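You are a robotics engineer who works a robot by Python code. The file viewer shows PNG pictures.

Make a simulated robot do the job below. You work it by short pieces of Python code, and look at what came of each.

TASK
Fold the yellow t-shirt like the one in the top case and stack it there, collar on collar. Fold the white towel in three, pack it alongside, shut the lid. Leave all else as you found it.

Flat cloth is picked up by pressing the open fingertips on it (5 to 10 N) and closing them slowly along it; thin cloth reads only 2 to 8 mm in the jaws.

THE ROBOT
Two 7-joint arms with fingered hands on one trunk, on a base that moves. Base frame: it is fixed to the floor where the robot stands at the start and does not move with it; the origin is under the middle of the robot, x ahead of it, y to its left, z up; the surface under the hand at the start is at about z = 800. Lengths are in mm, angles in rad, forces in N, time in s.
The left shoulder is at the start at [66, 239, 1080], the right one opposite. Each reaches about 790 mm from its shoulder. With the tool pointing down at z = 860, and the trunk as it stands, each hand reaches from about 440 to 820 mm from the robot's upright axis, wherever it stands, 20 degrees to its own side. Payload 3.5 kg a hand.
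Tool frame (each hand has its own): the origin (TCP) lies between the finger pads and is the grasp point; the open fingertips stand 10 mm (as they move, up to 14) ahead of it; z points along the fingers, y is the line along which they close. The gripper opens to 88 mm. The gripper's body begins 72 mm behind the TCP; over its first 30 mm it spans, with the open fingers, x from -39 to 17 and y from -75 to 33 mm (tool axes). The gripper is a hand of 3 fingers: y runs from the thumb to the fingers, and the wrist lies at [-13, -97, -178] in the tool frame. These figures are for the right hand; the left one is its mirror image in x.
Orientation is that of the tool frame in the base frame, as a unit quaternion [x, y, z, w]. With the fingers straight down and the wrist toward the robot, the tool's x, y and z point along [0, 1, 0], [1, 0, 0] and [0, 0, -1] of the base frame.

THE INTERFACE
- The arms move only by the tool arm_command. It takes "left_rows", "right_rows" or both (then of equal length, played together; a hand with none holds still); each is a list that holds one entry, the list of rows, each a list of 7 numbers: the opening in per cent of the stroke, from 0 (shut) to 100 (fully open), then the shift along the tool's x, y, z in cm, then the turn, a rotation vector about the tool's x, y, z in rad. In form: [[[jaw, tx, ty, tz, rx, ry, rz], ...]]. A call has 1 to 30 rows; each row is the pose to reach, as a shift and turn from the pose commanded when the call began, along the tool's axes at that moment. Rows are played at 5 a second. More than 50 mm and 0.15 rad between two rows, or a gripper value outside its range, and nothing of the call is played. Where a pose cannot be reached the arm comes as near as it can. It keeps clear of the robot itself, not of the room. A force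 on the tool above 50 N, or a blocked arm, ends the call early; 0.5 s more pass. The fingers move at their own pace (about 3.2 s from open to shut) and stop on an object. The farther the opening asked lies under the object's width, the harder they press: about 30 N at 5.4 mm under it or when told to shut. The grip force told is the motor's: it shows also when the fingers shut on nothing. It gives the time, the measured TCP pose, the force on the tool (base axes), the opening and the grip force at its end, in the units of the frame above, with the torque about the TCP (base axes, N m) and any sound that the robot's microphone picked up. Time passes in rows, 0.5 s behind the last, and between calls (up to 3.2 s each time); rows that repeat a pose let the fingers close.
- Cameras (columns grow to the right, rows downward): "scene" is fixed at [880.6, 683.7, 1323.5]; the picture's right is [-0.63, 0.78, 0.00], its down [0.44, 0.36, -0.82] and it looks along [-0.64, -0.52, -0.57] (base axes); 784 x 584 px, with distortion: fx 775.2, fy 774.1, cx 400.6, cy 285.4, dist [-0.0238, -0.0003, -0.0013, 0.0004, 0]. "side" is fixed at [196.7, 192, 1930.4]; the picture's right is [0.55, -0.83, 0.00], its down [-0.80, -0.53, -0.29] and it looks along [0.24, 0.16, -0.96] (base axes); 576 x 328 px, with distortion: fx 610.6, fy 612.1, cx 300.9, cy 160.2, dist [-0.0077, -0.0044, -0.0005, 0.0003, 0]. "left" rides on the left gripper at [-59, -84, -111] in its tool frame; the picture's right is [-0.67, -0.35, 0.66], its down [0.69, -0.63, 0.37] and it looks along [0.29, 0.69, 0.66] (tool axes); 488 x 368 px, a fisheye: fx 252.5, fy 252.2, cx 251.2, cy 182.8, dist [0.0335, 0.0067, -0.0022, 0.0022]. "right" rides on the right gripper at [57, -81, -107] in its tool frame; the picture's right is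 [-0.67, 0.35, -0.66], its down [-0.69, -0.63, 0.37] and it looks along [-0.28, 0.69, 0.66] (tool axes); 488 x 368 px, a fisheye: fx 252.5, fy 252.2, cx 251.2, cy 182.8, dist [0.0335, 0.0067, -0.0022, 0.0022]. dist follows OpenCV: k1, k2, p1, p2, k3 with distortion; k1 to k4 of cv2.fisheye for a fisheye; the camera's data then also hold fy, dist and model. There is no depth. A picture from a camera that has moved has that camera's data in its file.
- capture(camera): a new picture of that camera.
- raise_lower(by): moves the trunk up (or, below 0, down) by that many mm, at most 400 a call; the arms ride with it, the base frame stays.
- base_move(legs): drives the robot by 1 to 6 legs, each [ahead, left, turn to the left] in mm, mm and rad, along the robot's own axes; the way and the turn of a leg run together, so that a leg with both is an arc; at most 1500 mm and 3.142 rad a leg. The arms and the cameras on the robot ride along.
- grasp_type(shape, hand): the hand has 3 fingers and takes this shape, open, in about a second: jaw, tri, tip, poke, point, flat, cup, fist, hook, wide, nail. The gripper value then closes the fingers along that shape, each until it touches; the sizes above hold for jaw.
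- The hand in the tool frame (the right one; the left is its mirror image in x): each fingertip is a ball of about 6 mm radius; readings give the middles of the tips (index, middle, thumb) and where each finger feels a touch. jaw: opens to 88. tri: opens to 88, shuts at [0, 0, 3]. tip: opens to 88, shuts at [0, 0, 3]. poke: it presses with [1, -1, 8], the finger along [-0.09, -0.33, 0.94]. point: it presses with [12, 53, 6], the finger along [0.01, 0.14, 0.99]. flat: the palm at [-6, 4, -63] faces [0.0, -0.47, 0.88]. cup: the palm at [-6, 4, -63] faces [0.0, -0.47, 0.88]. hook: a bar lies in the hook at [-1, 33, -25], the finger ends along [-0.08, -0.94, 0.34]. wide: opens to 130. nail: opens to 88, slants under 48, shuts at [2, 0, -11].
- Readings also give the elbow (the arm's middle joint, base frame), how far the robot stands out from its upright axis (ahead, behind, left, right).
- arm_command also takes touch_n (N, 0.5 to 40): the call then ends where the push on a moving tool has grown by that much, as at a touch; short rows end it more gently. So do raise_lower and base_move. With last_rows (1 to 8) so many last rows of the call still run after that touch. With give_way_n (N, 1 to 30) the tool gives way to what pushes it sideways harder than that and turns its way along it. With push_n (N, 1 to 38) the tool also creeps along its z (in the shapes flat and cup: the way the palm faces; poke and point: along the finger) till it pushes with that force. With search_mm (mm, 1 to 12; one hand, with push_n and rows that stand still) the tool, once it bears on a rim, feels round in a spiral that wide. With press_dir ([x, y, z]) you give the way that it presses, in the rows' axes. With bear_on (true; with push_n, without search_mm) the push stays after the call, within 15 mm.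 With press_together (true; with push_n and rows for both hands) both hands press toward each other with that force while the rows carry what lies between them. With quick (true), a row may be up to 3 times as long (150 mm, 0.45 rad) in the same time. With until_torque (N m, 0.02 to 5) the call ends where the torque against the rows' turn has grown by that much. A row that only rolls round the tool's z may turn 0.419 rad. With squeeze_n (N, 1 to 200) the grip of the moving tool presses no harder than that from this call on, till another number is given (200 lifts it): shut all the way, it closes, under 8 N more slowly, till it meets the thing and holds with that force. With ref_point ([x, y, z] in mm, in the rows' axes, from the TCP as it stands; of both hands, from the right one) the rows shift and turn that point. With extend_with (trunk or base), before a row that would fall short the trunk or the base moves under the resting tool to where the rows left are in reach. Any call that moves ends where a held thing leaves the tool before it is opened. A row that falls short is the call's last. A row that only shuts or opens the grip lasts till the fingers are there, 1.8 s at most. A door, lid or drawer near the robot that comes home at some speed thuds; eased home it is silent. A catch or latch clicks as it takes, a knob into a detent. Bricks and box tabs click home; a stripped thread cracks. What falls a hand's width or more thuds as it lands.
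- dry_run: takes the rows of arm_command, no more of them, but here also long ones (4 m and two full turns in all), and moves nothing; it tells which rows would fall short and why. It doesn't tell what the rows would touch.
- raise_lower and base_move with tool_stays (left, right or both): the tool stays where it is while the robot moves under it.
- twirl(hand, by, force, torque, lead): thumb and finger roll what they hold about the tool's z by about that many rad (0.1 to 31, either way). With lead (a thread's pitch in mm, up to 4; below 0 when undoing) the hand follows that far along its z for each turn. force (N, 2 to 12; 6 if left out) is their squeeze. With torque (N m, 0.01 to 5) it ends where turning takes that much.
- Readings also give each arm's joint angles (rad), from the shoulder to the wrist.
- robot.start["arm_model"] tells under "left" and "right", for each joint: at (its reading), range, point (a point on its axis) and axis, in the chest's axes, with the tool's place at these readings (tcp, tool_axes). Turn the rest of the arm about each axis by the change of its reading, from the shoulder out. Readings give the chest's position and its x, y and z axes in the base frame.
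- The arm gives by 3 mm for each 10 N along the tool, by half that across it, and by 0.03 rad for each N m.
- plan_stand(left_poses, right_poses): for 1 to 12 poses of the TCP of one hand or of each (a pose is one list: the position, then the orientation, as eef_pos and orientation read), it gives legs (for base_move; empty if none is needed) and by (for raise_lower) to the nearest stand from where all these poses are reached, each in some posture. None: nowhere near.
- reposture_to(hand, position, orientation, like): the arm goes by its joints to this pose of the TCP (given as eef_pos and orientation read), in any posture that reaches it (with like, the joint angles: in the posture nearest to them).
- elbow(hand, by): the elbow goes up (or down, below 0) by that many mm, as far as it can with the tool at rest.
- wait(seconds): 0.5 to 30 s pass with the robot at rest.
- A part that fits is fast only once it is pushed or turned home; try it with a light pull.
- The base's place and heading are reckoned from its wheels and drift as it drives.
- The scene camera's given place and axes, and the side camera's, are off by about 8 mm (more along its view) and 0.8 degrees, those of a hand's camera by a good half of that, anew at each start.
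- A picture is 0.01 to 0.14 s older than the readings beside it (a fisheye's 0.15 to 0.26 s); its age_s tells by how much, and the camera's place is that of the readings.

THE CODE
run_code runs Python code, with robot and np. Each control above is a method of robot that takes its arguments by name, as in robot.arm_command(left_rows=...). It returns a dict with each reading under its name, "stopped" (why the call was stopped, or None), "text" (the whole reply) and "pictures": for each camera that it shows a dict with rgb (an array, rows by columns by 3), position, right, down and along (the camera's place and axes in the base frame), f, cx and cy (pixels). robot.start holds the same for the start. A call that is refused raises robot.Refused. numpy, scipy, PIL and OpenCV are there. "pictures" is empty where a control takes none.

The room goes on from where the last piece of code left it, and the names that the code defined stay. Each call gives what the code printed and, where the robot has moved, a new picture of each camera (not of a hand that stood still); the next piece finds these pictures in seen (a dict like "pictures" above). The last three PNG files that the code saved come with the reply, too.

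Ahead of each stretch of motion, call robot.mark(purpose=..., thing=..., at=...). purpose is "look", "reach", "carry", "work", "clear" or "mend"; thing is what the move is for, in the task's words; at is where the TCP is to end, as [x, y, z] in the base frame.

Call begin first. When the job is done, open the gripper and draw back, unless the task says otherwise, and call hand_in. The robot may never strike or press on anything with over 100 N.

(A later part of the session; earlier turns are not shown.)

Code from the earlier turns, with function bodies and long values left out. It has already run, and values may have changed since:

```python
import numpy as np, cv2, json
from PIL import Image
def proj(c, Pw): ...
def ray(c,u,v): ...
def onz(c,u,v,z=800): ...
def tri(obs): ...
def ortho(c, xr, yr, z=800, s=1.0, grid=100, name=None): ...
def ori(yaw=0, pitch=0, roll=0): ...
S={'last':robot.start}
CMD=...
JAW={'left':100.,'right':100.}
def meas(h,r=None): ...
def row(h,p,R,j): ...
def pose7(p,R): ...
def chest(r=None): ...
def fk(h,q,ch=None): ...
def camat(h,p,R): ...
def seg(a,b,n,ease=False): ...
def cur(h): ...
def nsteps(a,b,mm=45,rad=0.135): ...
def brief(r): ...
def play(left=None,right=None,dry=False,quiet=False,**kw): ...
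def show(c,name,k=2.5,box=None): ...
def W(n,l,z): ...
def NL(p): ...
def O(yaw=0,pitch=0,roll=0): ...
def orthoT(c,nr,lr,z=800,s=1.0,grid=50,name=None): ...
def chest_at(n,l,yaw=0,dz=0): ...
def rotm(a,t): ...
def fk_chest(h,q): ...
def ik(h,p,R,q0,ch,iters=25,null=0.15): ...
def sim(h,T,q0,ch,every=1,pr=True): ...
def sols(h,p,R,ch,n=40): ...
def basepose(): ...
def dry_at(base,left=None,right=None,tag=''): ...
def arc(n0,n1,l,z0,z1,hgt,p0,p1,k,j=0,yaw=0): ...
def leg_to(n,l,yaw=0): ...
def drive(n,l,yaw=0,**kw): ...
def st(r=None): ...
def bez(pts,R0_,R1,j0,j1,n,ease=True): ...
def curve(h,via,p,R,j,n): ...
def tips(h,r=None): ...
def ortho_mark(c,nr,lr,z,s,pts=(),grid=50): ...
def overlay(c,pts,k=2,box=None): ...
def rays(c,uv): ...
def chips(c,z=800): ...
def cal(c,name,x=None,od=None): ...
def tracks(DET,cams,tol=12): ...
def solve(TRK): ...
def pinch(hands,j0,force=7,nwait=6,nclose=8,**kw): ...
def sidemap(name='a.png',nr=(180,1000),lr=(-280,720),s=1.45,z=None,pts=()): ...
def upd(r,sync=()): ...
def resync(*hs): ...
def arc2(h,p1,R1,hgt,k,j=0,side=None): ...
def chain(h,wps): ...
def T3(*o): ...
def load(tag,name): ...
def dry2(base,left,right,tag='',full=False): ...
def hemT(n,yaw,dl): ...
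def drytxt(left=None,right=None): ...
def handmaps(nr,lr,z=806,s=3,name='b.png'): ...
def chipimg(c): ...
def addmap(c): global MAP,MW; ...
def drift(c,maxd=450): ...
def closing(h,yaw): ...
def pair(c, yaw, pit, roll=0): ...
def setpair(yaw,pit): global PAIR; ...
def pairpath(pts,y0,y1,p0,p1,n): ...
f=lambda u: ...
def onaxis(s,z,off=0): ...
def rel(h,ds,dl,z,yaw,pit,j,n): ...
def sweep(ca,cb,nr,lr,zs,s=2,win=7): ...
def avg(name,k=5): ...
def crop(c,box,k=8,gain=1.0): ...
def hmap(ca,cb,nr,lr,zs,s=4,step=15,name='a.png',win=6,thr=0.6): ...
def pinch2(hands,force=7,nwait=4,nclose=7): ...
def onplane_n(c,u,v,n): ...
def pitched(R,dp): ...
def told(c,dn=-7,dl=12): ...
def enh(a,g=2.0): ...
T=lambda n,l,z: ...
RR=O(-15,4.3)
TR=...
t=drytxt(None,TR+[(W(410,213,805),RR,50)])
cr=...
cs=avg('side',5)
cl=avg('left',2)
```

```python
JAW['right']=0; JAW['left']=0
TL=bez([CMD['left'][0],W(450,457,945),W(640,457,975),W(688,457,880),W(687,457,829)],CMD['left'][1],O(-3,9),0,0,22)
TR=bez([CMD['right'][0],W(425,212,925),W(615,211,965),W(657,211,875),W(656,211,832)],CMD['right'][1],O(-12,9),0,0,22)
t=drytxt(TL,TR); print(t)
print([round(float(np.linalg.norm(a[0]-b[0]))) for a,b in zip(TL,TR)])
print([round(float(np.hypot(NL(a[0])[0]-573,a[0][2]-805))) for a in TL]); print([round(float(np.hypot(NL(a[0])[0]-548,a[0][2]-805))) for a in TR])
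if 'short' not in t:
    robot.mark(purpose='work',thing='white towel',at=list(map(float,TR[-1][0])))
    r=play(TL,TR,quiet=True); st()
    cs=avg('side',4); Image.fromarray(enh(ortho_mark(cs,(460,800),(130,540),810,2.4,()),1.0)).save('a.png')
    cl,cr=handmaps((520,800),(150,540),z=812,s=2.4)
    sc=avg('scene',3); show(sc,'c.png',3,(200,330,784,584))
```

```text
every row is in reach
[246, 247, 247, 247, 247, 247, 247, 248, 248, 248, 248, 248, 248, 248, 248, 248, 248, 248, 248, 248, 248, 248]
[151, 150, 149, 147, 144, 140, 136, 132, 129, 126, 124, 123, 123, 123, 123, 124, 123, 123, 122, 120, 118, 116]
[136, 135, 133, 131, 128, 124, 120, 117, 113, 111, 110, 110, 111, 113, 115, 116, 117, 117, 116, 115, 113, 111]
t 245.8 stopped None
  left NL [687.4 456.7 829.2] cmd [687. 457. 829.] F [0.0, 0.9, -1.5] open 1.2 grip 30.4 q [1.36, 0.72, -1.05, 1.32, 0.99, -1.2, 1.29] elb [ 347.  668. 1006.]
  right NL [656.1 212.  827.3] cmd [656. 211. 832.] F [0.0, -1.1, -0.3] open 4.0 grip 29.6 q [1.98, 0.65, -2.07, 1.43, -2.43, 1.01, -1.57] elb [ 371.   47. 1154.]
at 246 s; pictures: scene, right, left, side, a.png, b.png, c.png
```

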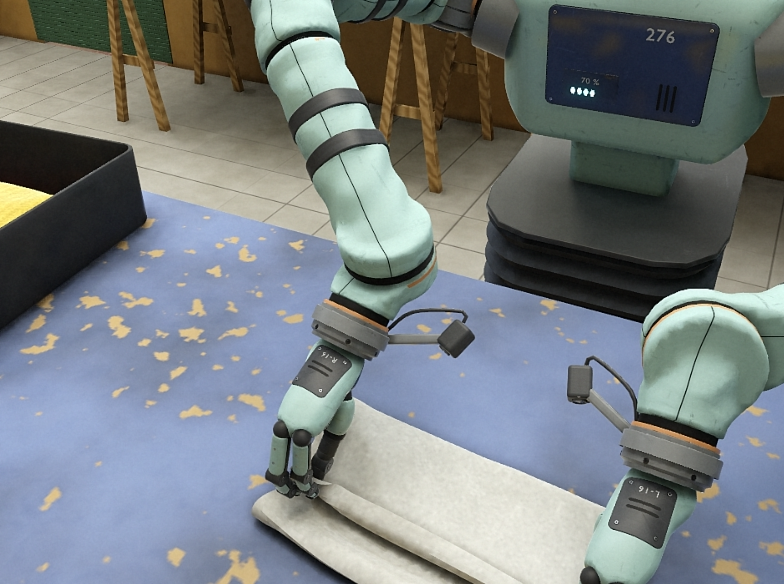

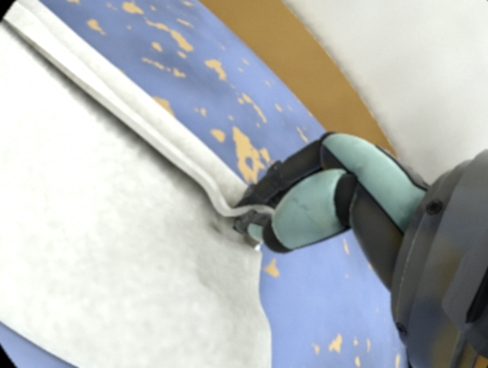

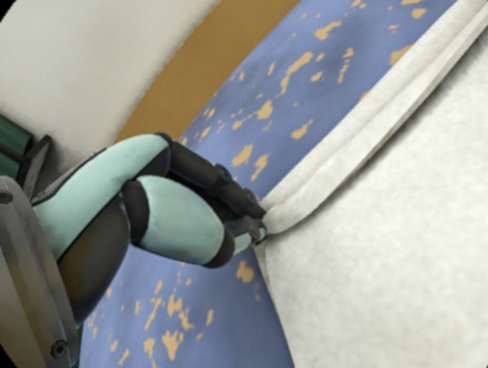

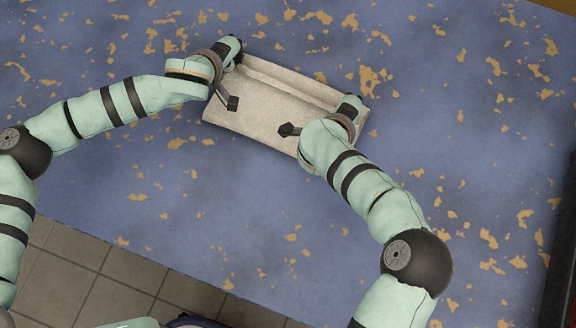

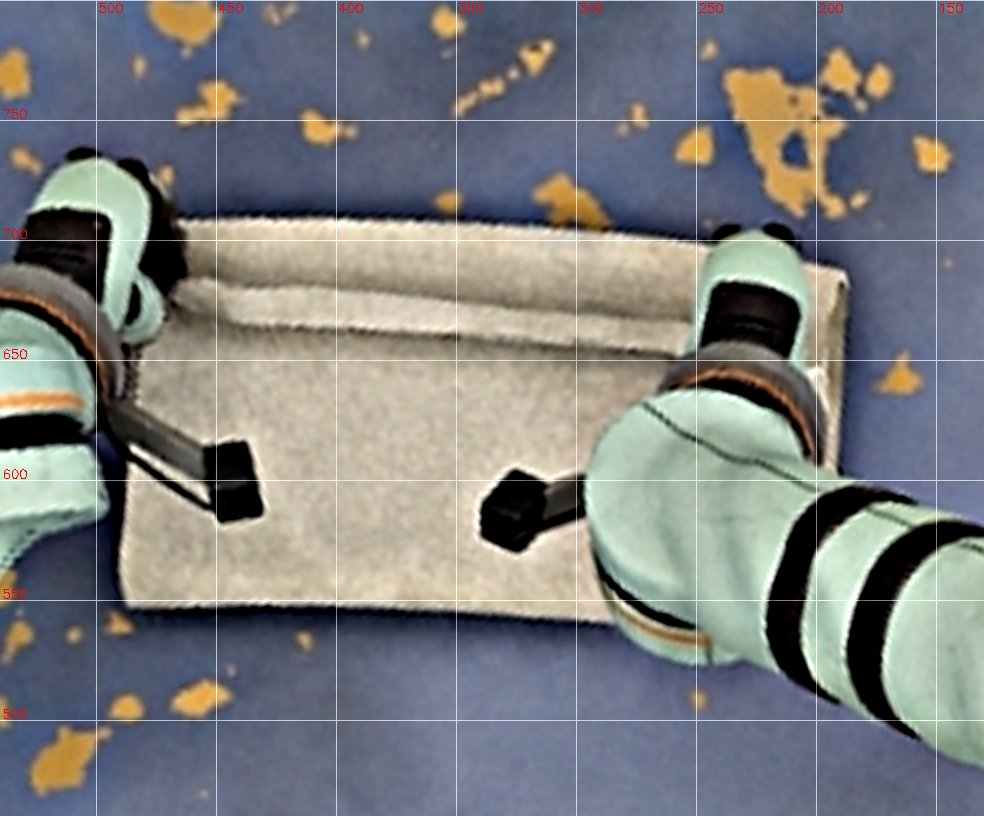

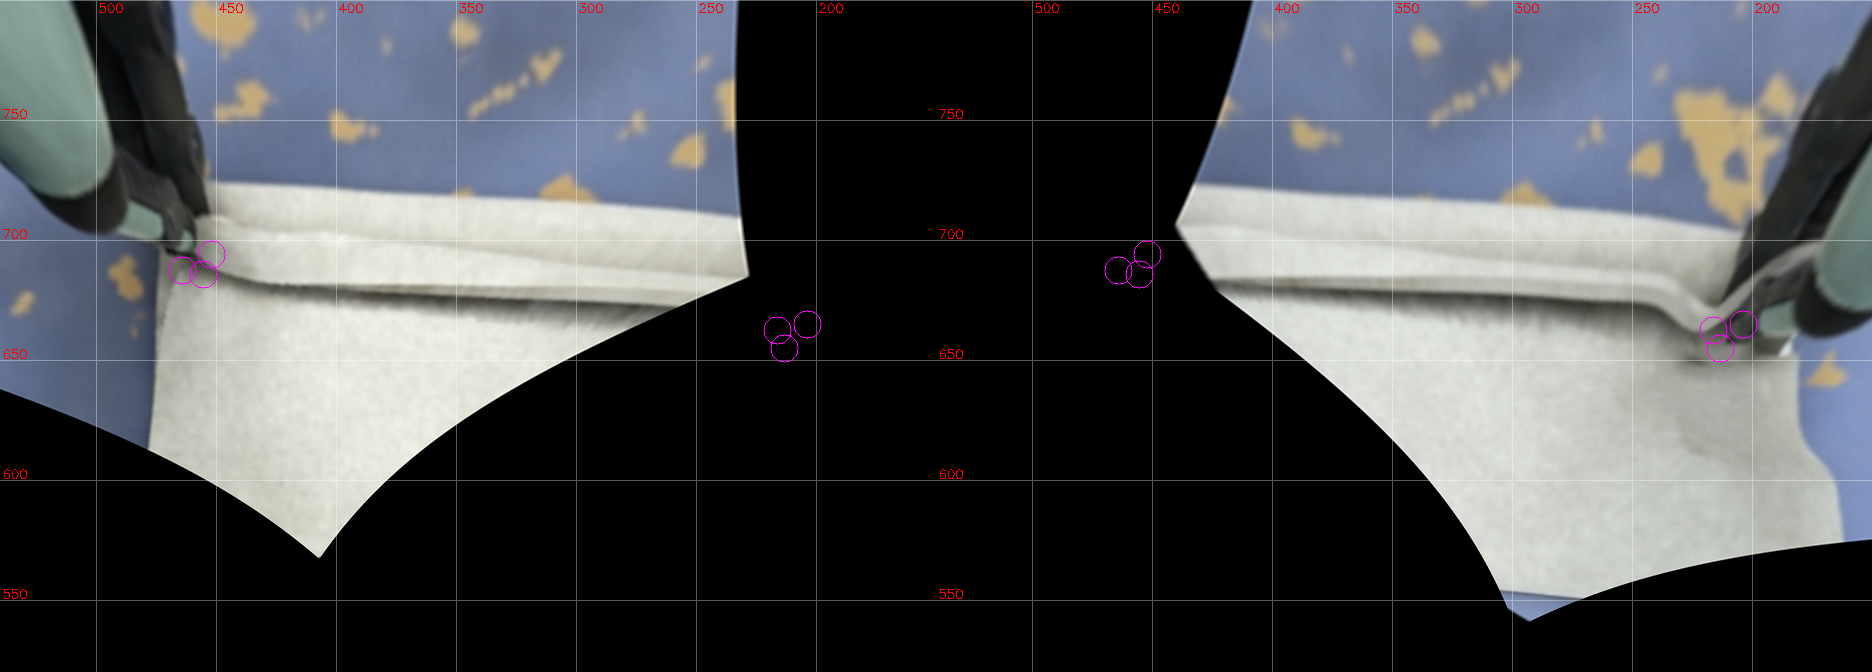

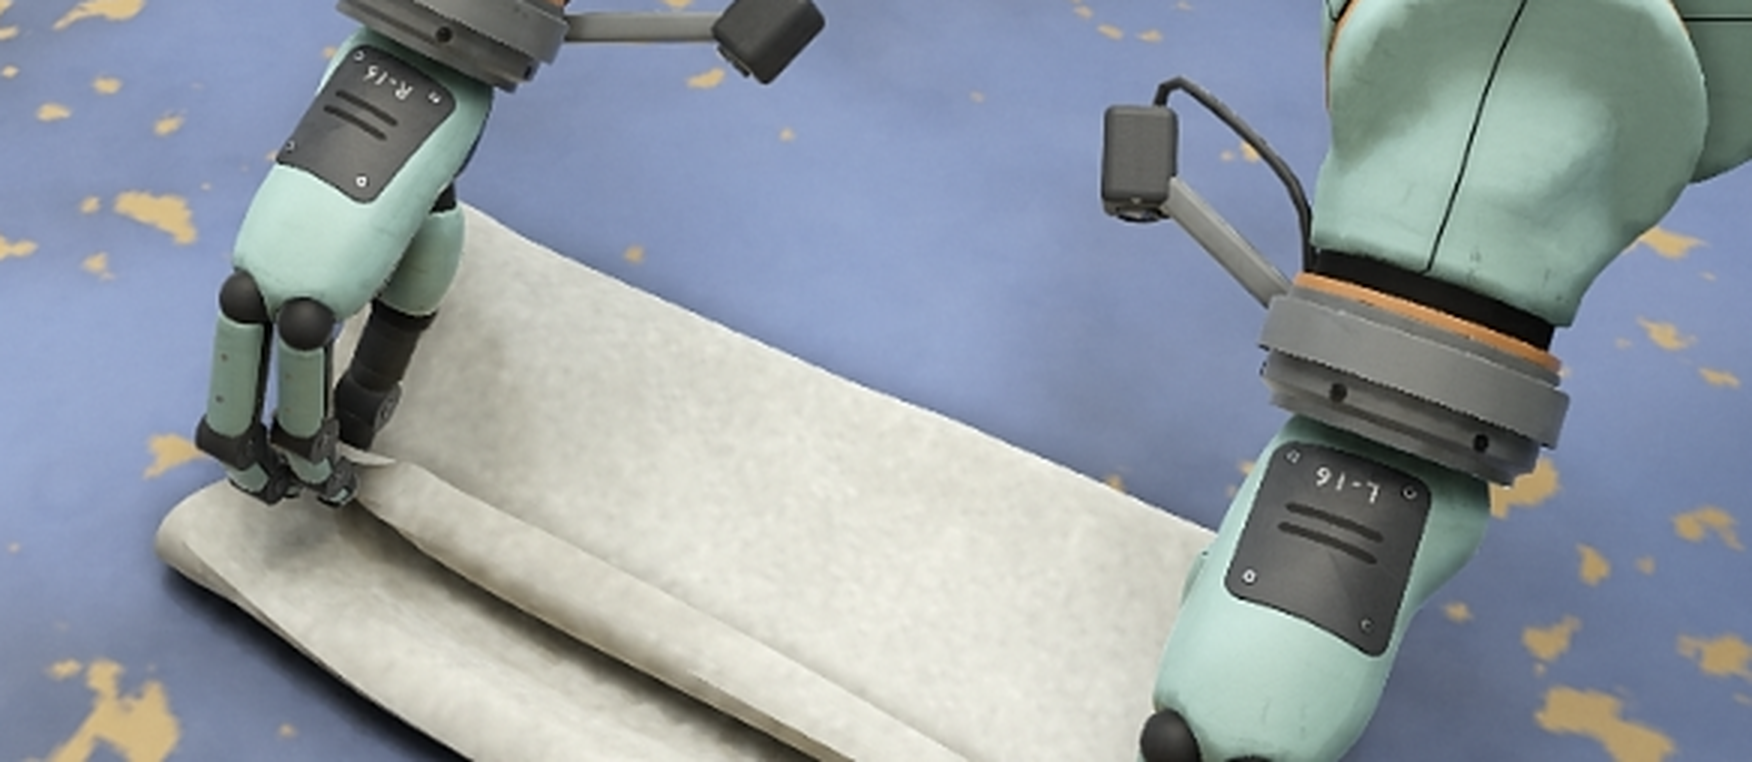

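```python
TL=chain('left',[(W(690,457,829),O(-3,9),22,4),(W(706,457,831),O(-3,9),50,4),(W(742,457,837),O(-3,11),55,5)])
TR=chain('right',[(W(659,211,832),O(-12,9),22,4),(W(675,210,834),O(-12,9),50,4),(W(716,209,842),O(-12,11),55,5)])
t=drytxt(TL,TR); print(t)
if 'short' not in t:
    robot.mark(purpose='clear',thing='white towel',at=list(map(float,TR[-1][0])))
    r=play(TL,TR,quiet=True); st()
    cs=avg('side',4); Image.fromarray(enh(ortho_mark(cs,(460,800),(130,540),810,2.4,()),1.0)).save('a.png')
    cl,cr=handmaps((520,800),(150,540),z=812,s=2.4)
    sc=avg('scene',3); show(sc,'c.png',3,(200,330,784,584))
    print([NL(p).round(0) for p in tips('right')],[NL(p).round(0) for p in tips('left')])
```

```text
every row is in reach
t 249.4 stopped None
  left NL [742.1 457.  837.3] cmd [742. 457. 837.] F [-0.1, 0.1, -1.9] open 47.6 grip 0.1 q [1.44, 0.58, -1.04, 0.97, 1.0, -1.03, 1.08] elb [ 364.  623. 1015.]
  right NL [716.1 209.5 837.5] cmd [716. 209. 842.] F [-2.7, -3.0, -1.2] open 47.8 grip 0.0 q [1.92, 0.56, -2.03, 1.1, -2.29, 0.91, -1.76] elb [ 378.   69. 1128.]
[array([746., 208., 840.]), array([744., 193., 840.]), array([687., 216., 830.])] [array([772., 451., 838.]), array([771., 464., 840.]), array([712., 459., 828.])]
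at 250 s; pictures: scene, right, left, side, a.png, b.png, c.png
```

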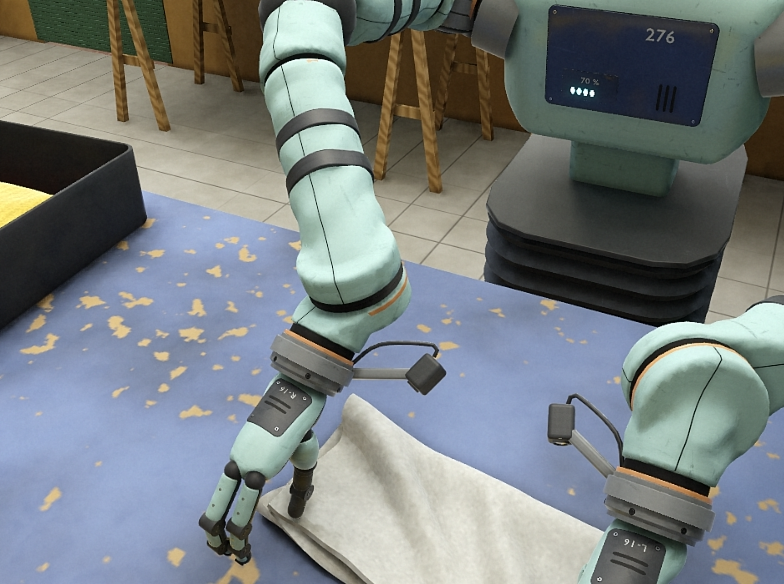

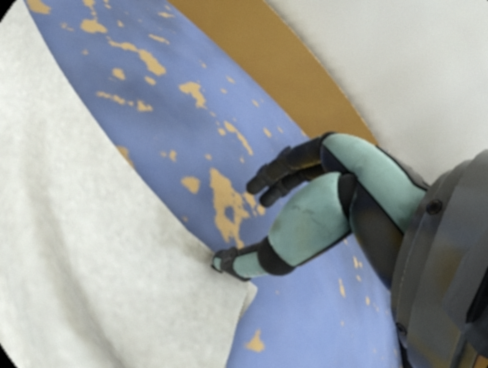

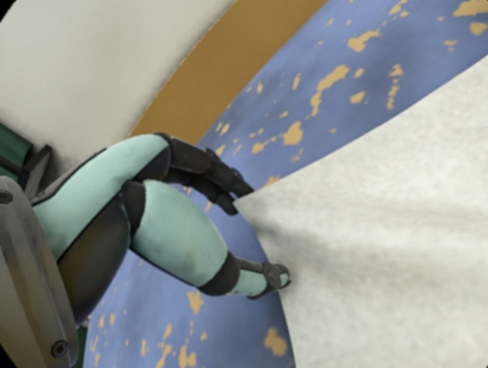

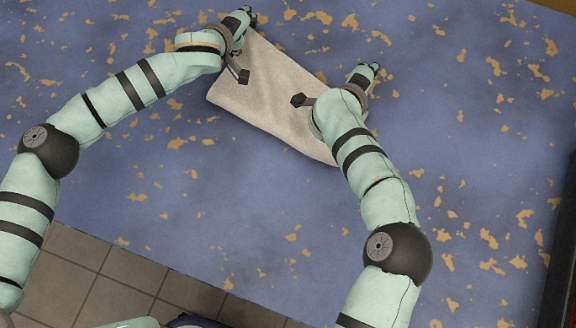

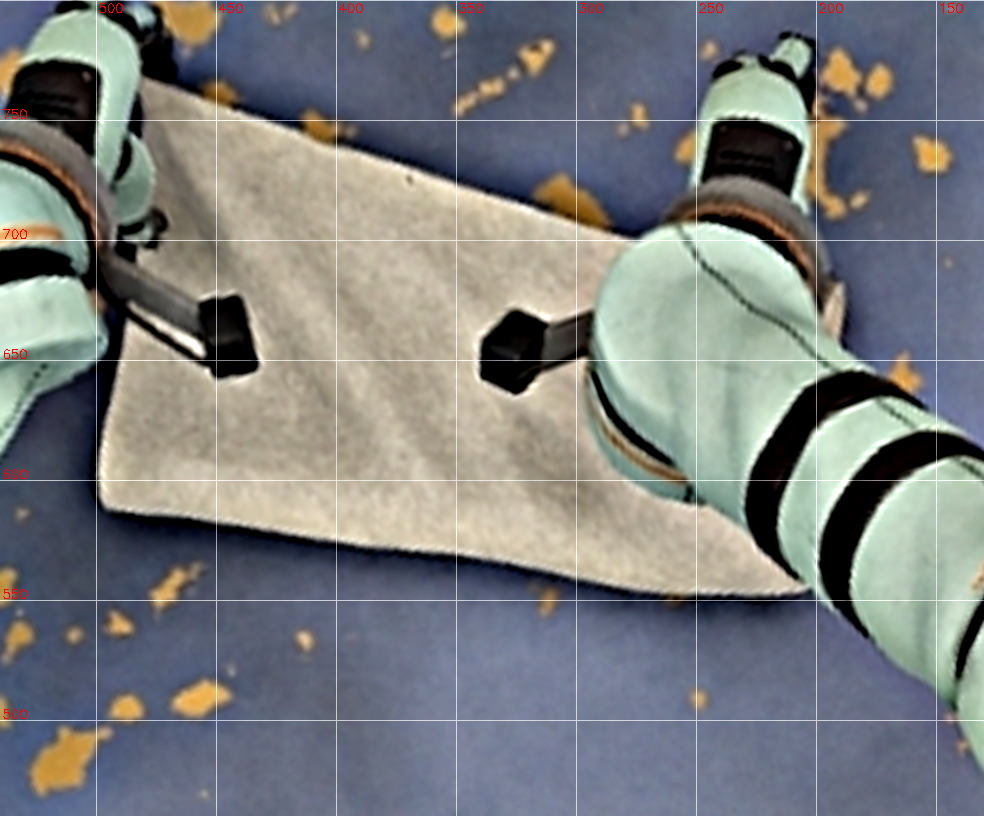

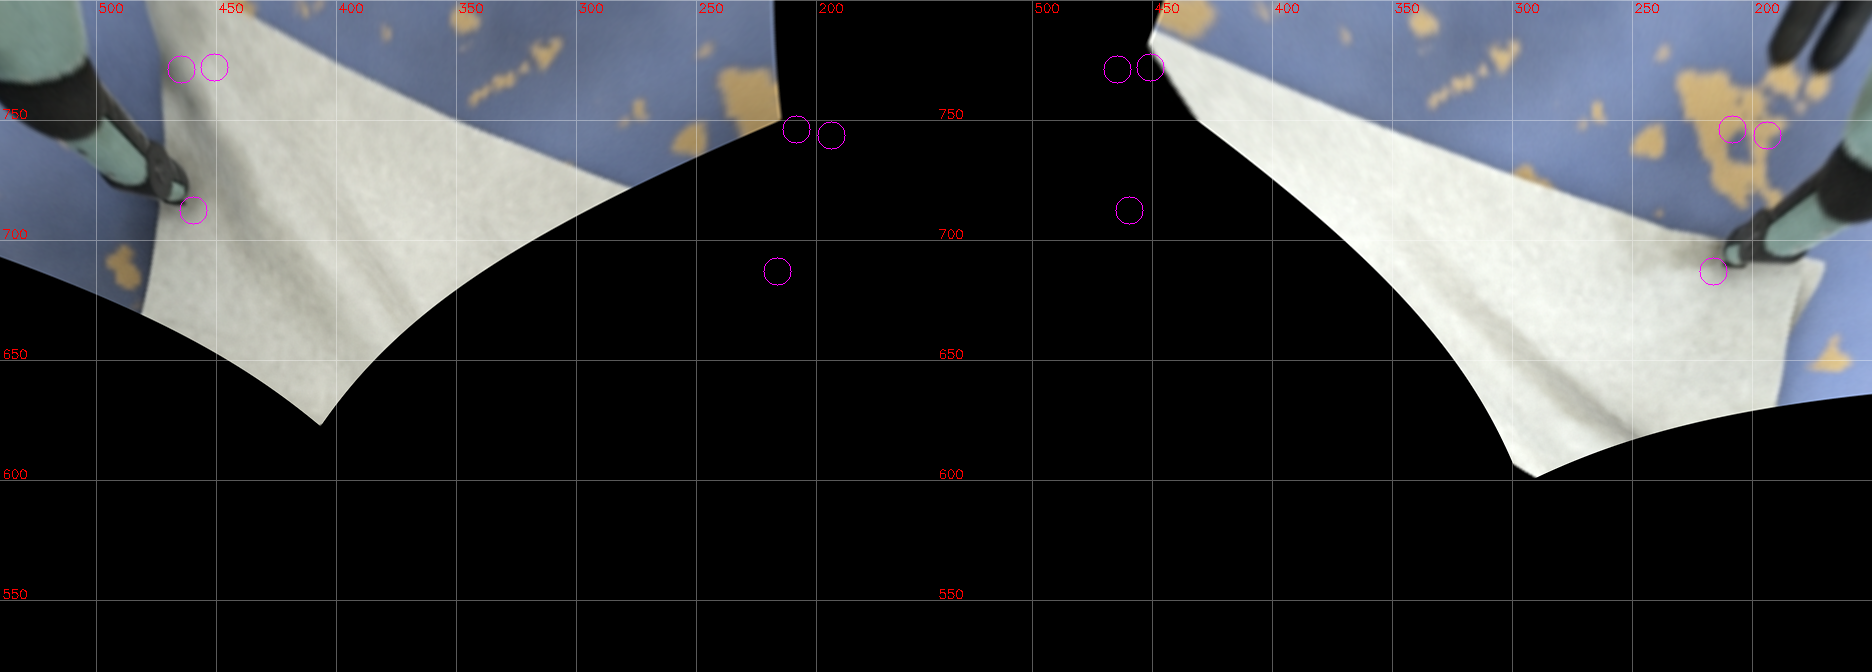

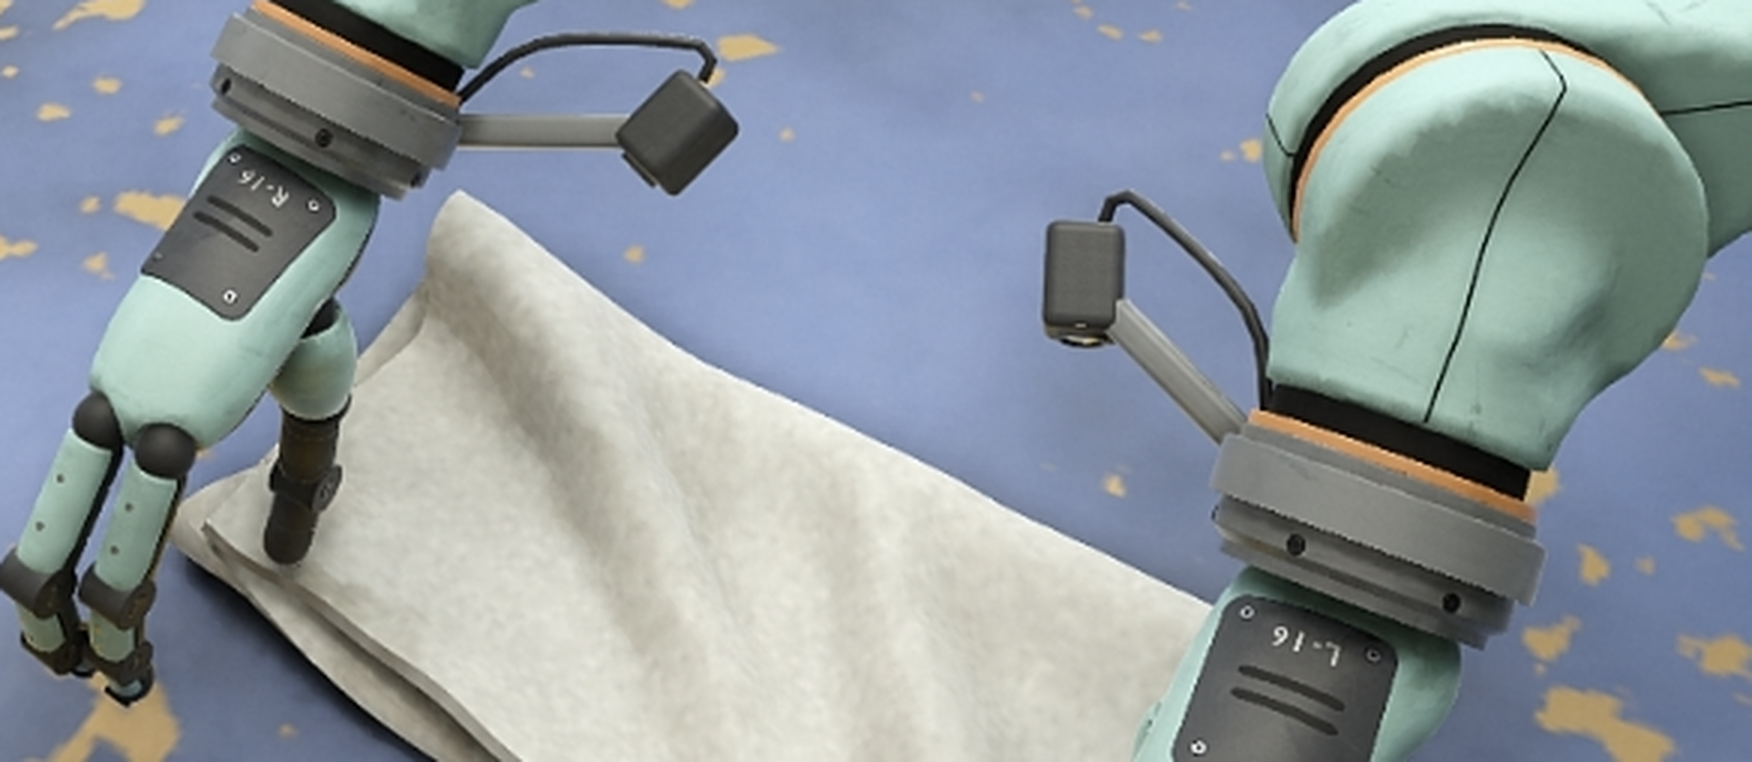

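```python
cl=avg('left',6); cr=avg('right',6); cs=avg('side',6)
Image.fromarray(crop(cl,(190,150,330,310),7,1.0)).save('a.png')
Image.fromarray(crop(cr,(0,0,300,368),3,1.0)).save('b.png')
Image.fromarray(crop(cs,(190,0,300,110),9,1.0)).save('c.png')
print(S['last']['text'][:900])
```

```text
t: 249.4
left_eef_pos: [628.8, 603.5, 837.3]
left_orientation: [0.644, 0.759, 0.072, 0.06]
left_wrist_force: [-0.1, 0.1, -1.9]
left_torque: [-0.11, -0.11, -0.11]
left_opening: 47.6
left_finger_force: 0.1
left_shape: jaw
left_fingertips: [[-5.0, 29.9, 4.5], [8.7, 28.6, 2.6], [1.0, -31.1, 3.3]]
left_joint angles: [1.445, 0.581, -1.042, 0.969, 0.997, -1.028, 1.08]
left_elbow: [224.0, 686.0, 1015.0]
right_eef_pos: [655.7, 356.1, 837.5]
right_orientation: [0.702, 0.706, 0.066, 0.063]
right_wrist_force: [-2.7, -3.0, -1.2]
right_torque: [0.31, -0.3, 0.17]
right_opening: 47.8
right_finger_force: 0.0
right_shape: jaw
right_fingertips: [[5.0, 29.7, 2.5], [-10.1, 30.2, 3.3], [0.3, -30.7, 2.3]]
right_joint angles: [1.918, 0.557, -2.032, 1.103, -2.286, 0.906, -1.765]
right_elbow: [355.0, 147.0, 1128.0]
left joints allow a turn about the tool's z of: [0.698, -0.873]
right joints allow a turn about the
at 250 s; pictures: a.png, b.png, c.png
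```

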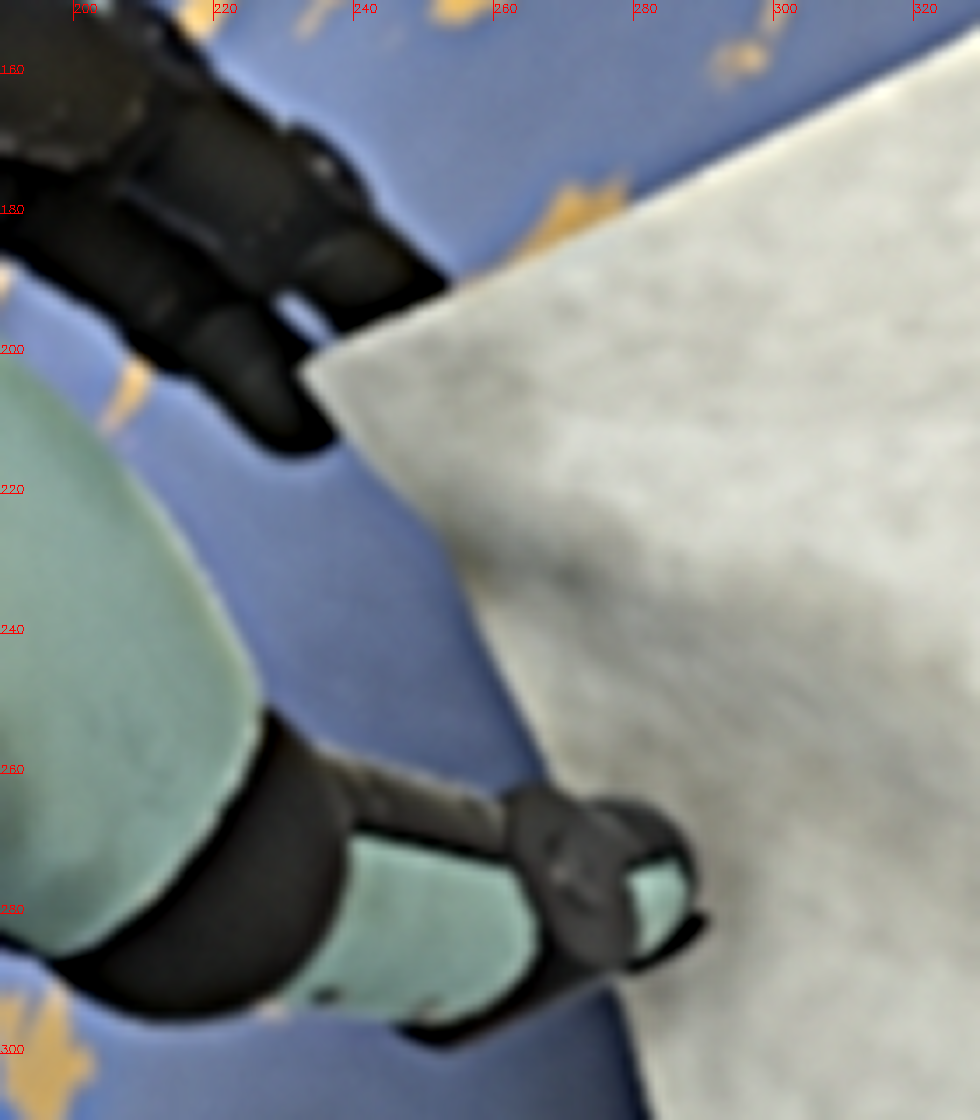

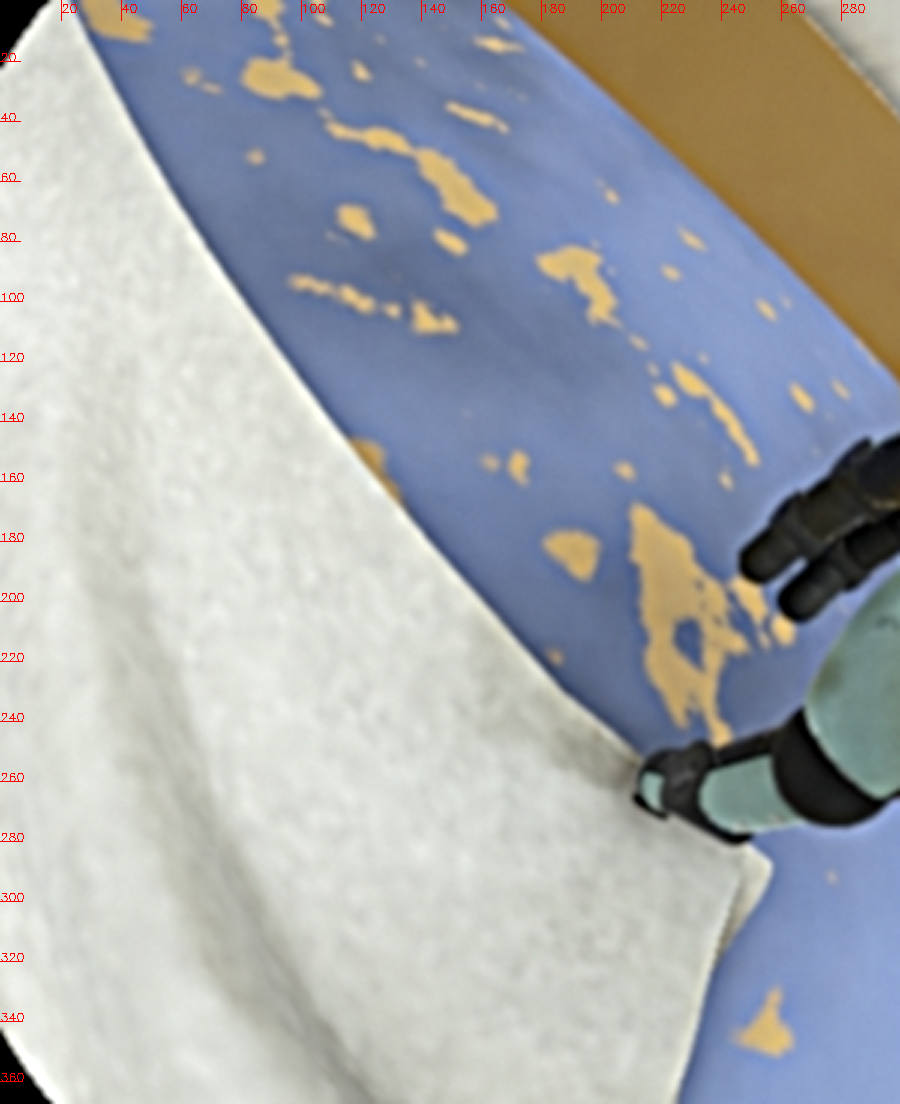

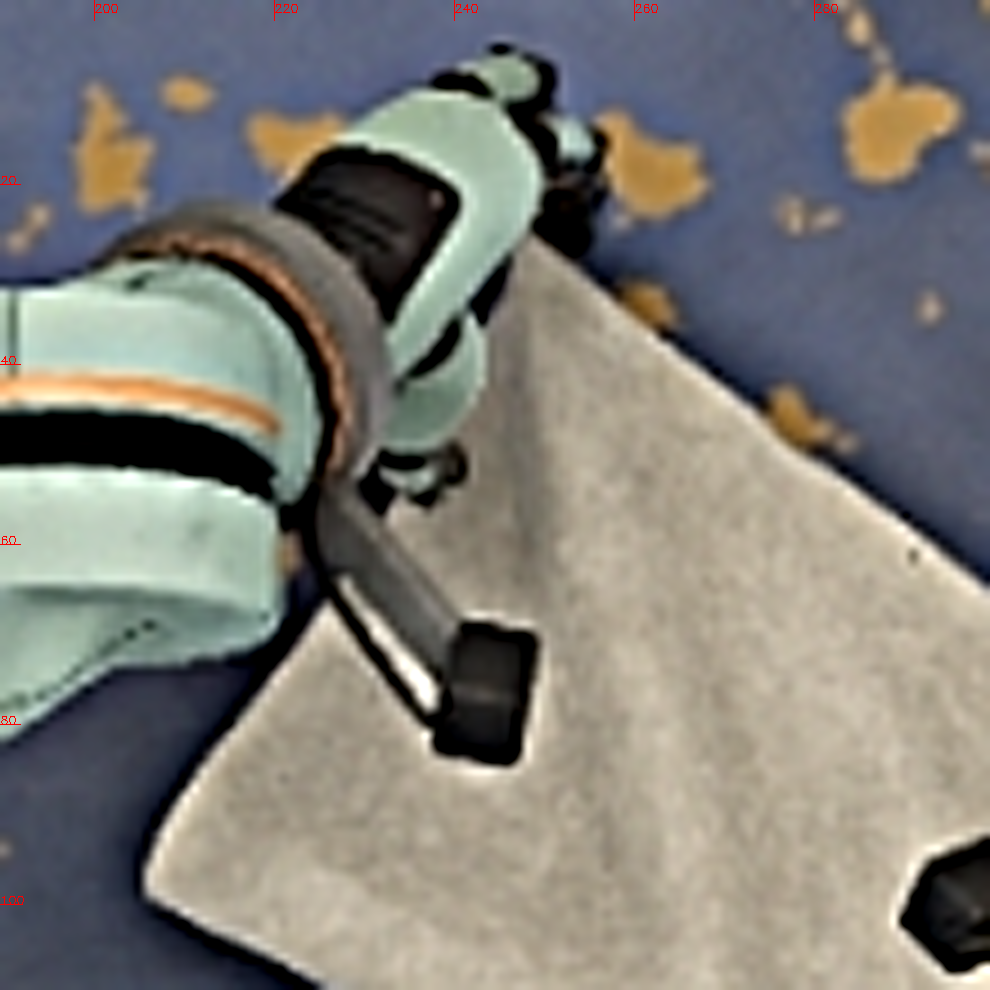

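```python
def apexrows(pts,R0_,R1,j0,j1,n):
    out=[]
    for p,R,j in bez(pts,R0_,R1,j0,j1,n): out.append((p-R.apply([2,6+0.44*j-0.5,3.5]),R,j))
    return out
a0=CMD['left'][0]+CMD['left'][1].apply([2,29.7,3.5]); print(NL(a0).round(0))
TL=apexrows([a0,W(745,458,915),W(620,440,975),W(560,415,965),W(552,418,925)],CMD['left'][1],O(8,-6),55,25,20)
TR=chain('right',[(W(715,209,833),O(-12,11),55,2)])
pin=W(687,216,822)
print([round(float(np.linalg.norm(p+R.apply([2,5.5+.44*j,3.5])-pin))) for p,R,j in TL])
t=drytxt(TL,TR); print(t)
if 'short' not in t:
    robot.mark(purpose='mend',thing='white towel',at=list(map(float,TL[-1][0])))
    r=play(TL,TR,quiet=True); st()
    cs=avg('side',4); Image.fromarray(enh(ortho_mark(cs,(460,800),(130,540),810,2.4,()),1.0)).save('a.png')
    sc=avg('scene',3); show(sc,'c.png',3,(200,280,784,584))
```

```text
[772. 457. 839.]
[256, 256, 255, 254, 253, 253, 252, 252, 253, 254, 256, 258, 261, 263, 266, 267, 268, 267, 266, 264]
every row is in reach
t 254.0 stopped None
  left NL [536.1 413.7 930. ] cmd [536.4 413.8 930.2] F [1.0, -0.4, -2.2] open 21.6 grip 0.1 q [1.63, 0.87, -1.13, 1.84, 1.69, -1.94, 2.06] elb [ 352.  683. 1093.]
  right NL [715.5 209.8 828.2] cmd [715. 209. 833.] F [-1.1, -2.6, 0.2] open 48.2 grip 0.2 q [1.9, 0.55, -2.04, 1.09, -2.3, 0.9, -1.75] elb [ 379.   70. 1122.]
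at 254 s; pictures: scene, right, left, side, a.png, c.png
```

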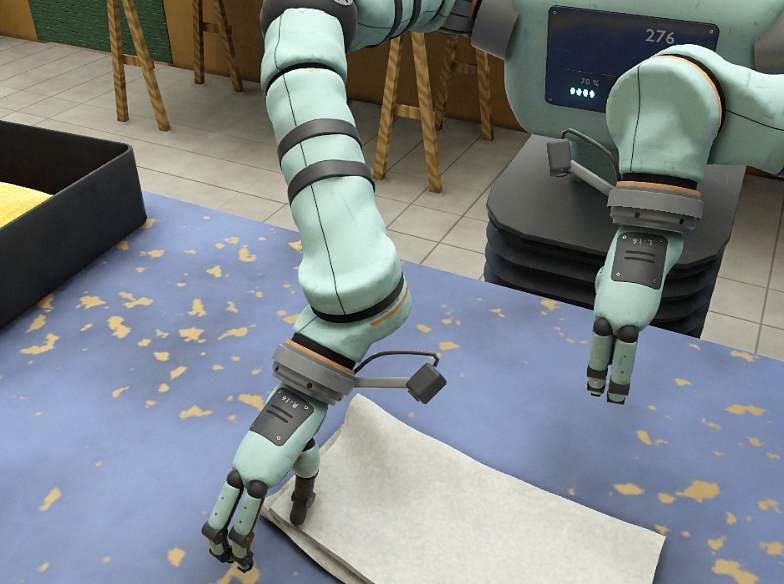

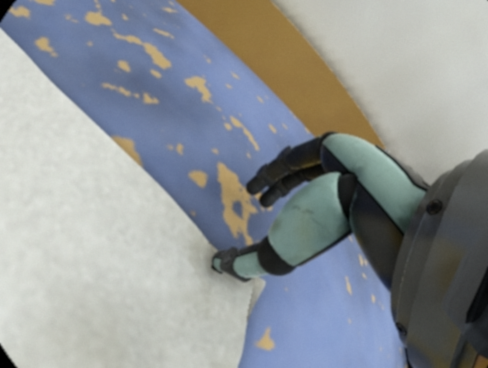

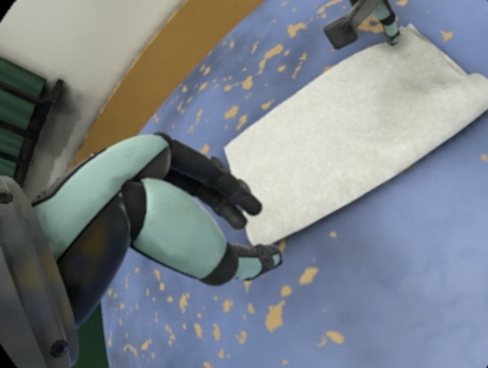

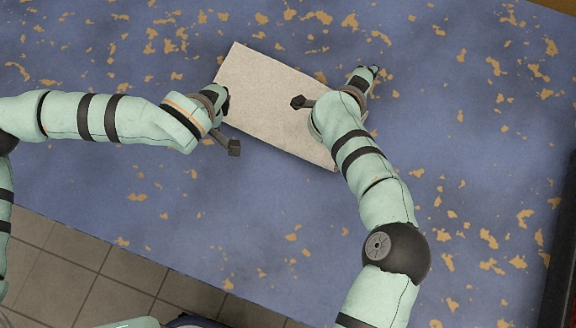

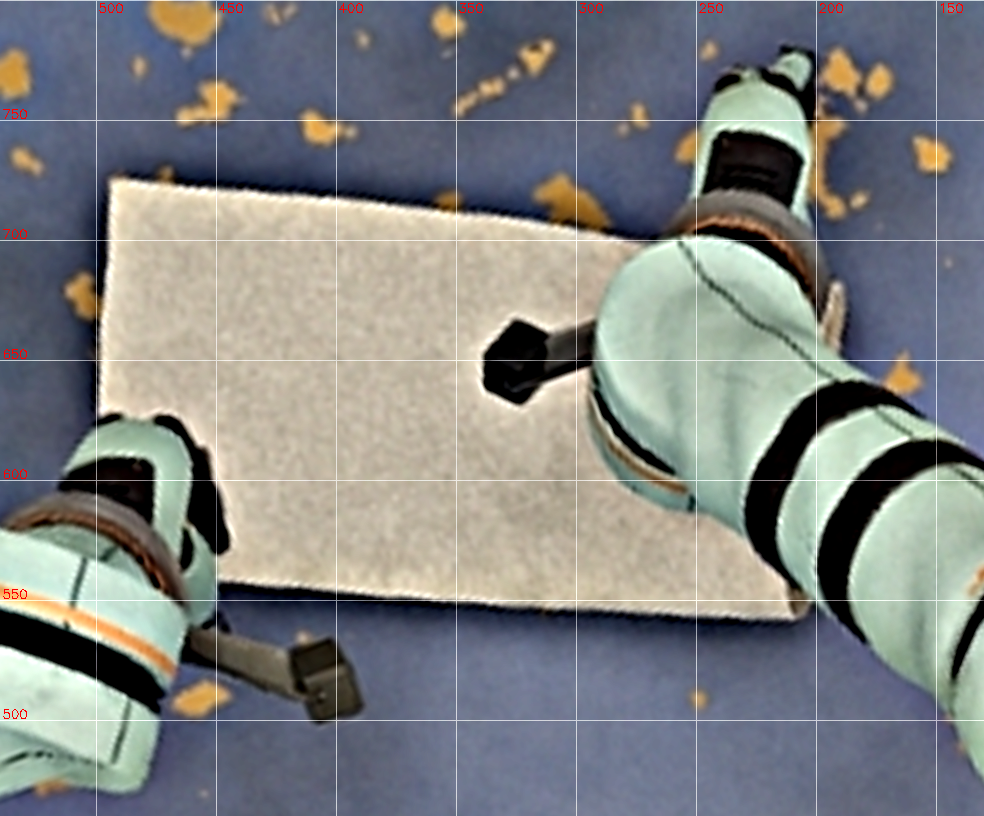

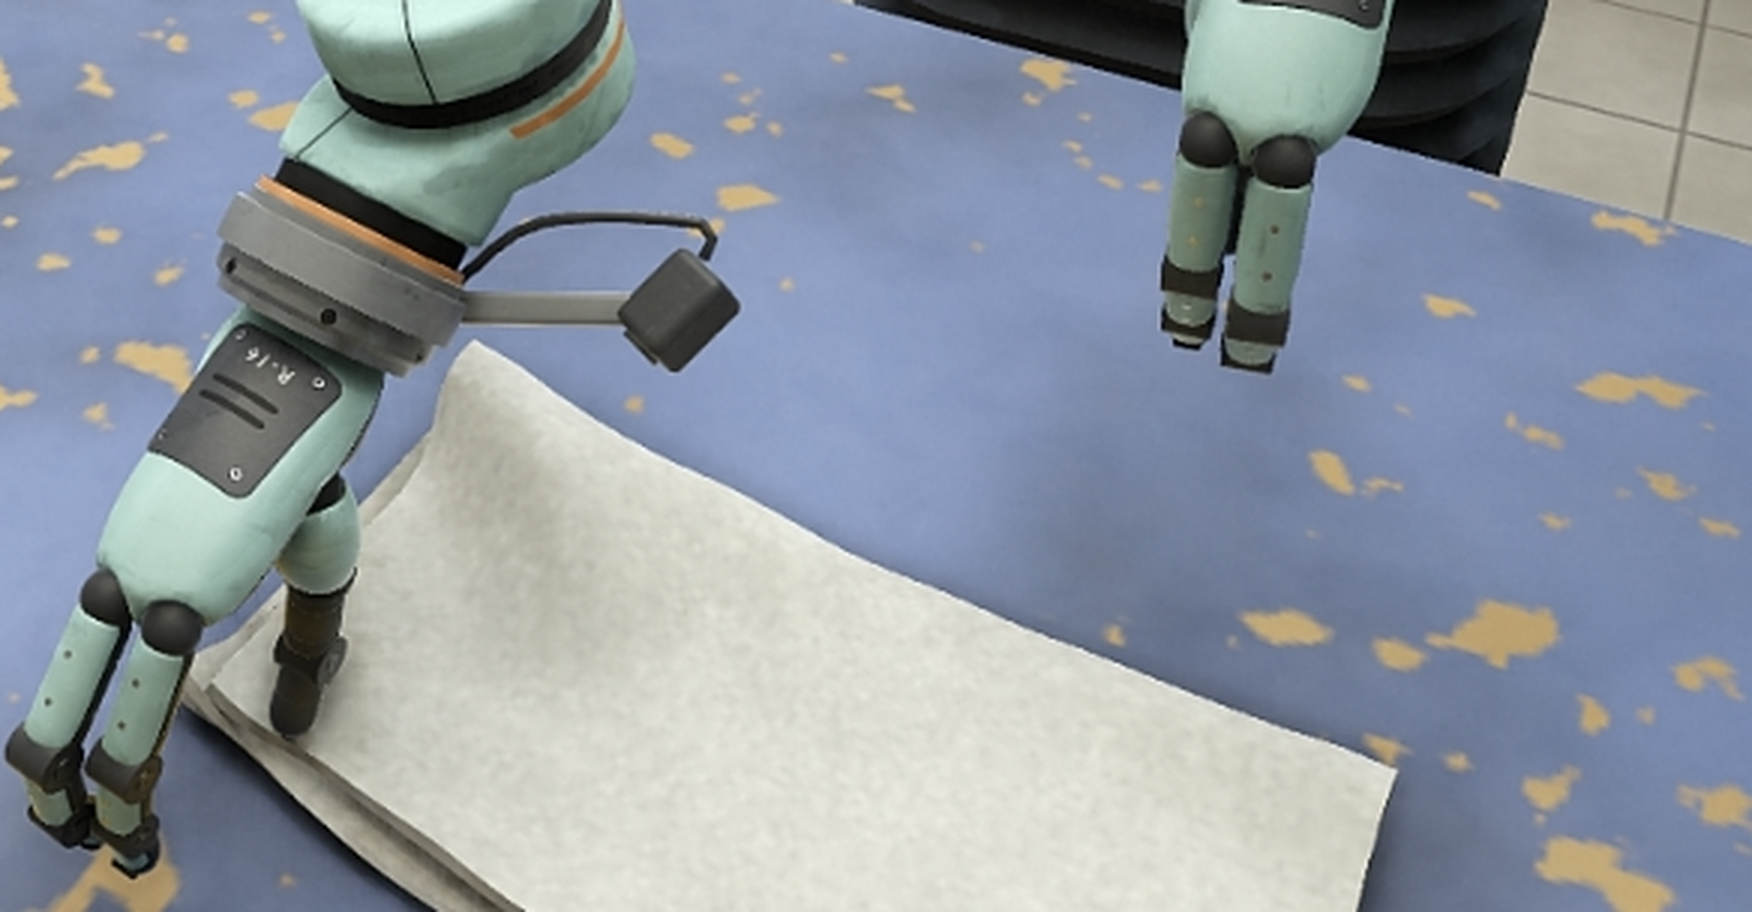

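```python
for uv in[(128,120),(165,128),(379,176),(437,190),(455,118),(490,140),(40,42),(170,62),(0,36),(0,110),(145,192)]: print(uv,NL(onz(sc,*uv,z=0)).round(0))
cl=avg('left',5)
Image.fromarray(enh(ortho_mark(cl,(520,780),(330,540),808,4,()),1.0)).save('a.png')
print(drift(cl,600))
for yaw,pit in[(-95,4),(-85,4),(-75,4)]:
    R=O(yaw,pit); T=[(W(600,450,900),O(-40,0),50),(W(655,478,850),R,60),(W(655,478,808),R,60)]
    print(yaw,drytxt(T,None))
    for b in[(15,321,0),(35,321,0),(35,260,0),(35,200,0)]: dry2(b,T,None,tag=str(yaw))
```

```text
(128, 120) [-1362. -2038.     0.]
(165, 128) [-1364. -1830.     0.]
(379, 176) [-1362.  -782.     0.]
(437, 190) [-1355.  -536.     0.]
(455, 118) [-2023.  -748.     0.]
(490, 140) [-1867.  -523.     0.]
(40, 42) [-2021. -3305.     0.]
(170, 62) [-2067. -2398.     0.]
(0, 36) [-2003. -3612.     0.]
(0, 110) [-1194. -2655.     0.]
(145, 192) [ -862. -1495.     0.]
{'score': 0.75, 'true_minus_told_n': np.float64(-14.0), 'l': np.float64(12.0), 'npx': 21040}
-95 left hand would fall short: row 2, 3 (row 2: the arm is stretched; short by 7.0 mm and 0.07 rad; the last pose is in reach with the trunk moved by -100.0 mm; with extend_with the robot looks for a place from which the rows are in reach)
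-95 (15, 321, 0) every row is in reach
-95 (35, 321, 0) every row is in reach
-95 (35, 260, 0) every row is in reach
-95 (35, 200, 0) every row is in reach
-85 every row is in reach
-85 (15, 321, 0) every row is in reach
-85 (35, 321, 0) every row is in reach
-85 (35, 260, 0) every row is in reach
-85 (35, 200, 0) every row is in reach
-75 every row is in reach
-75 (15, 321, 0) every row is in reach
-75 (35, 321, 0) every row is in reach
-75 (35, 260, 0) every row is in reach
-75 (35, 200, 0) every row is in reach
at 254 s; pictures: scene, side, a.png
```

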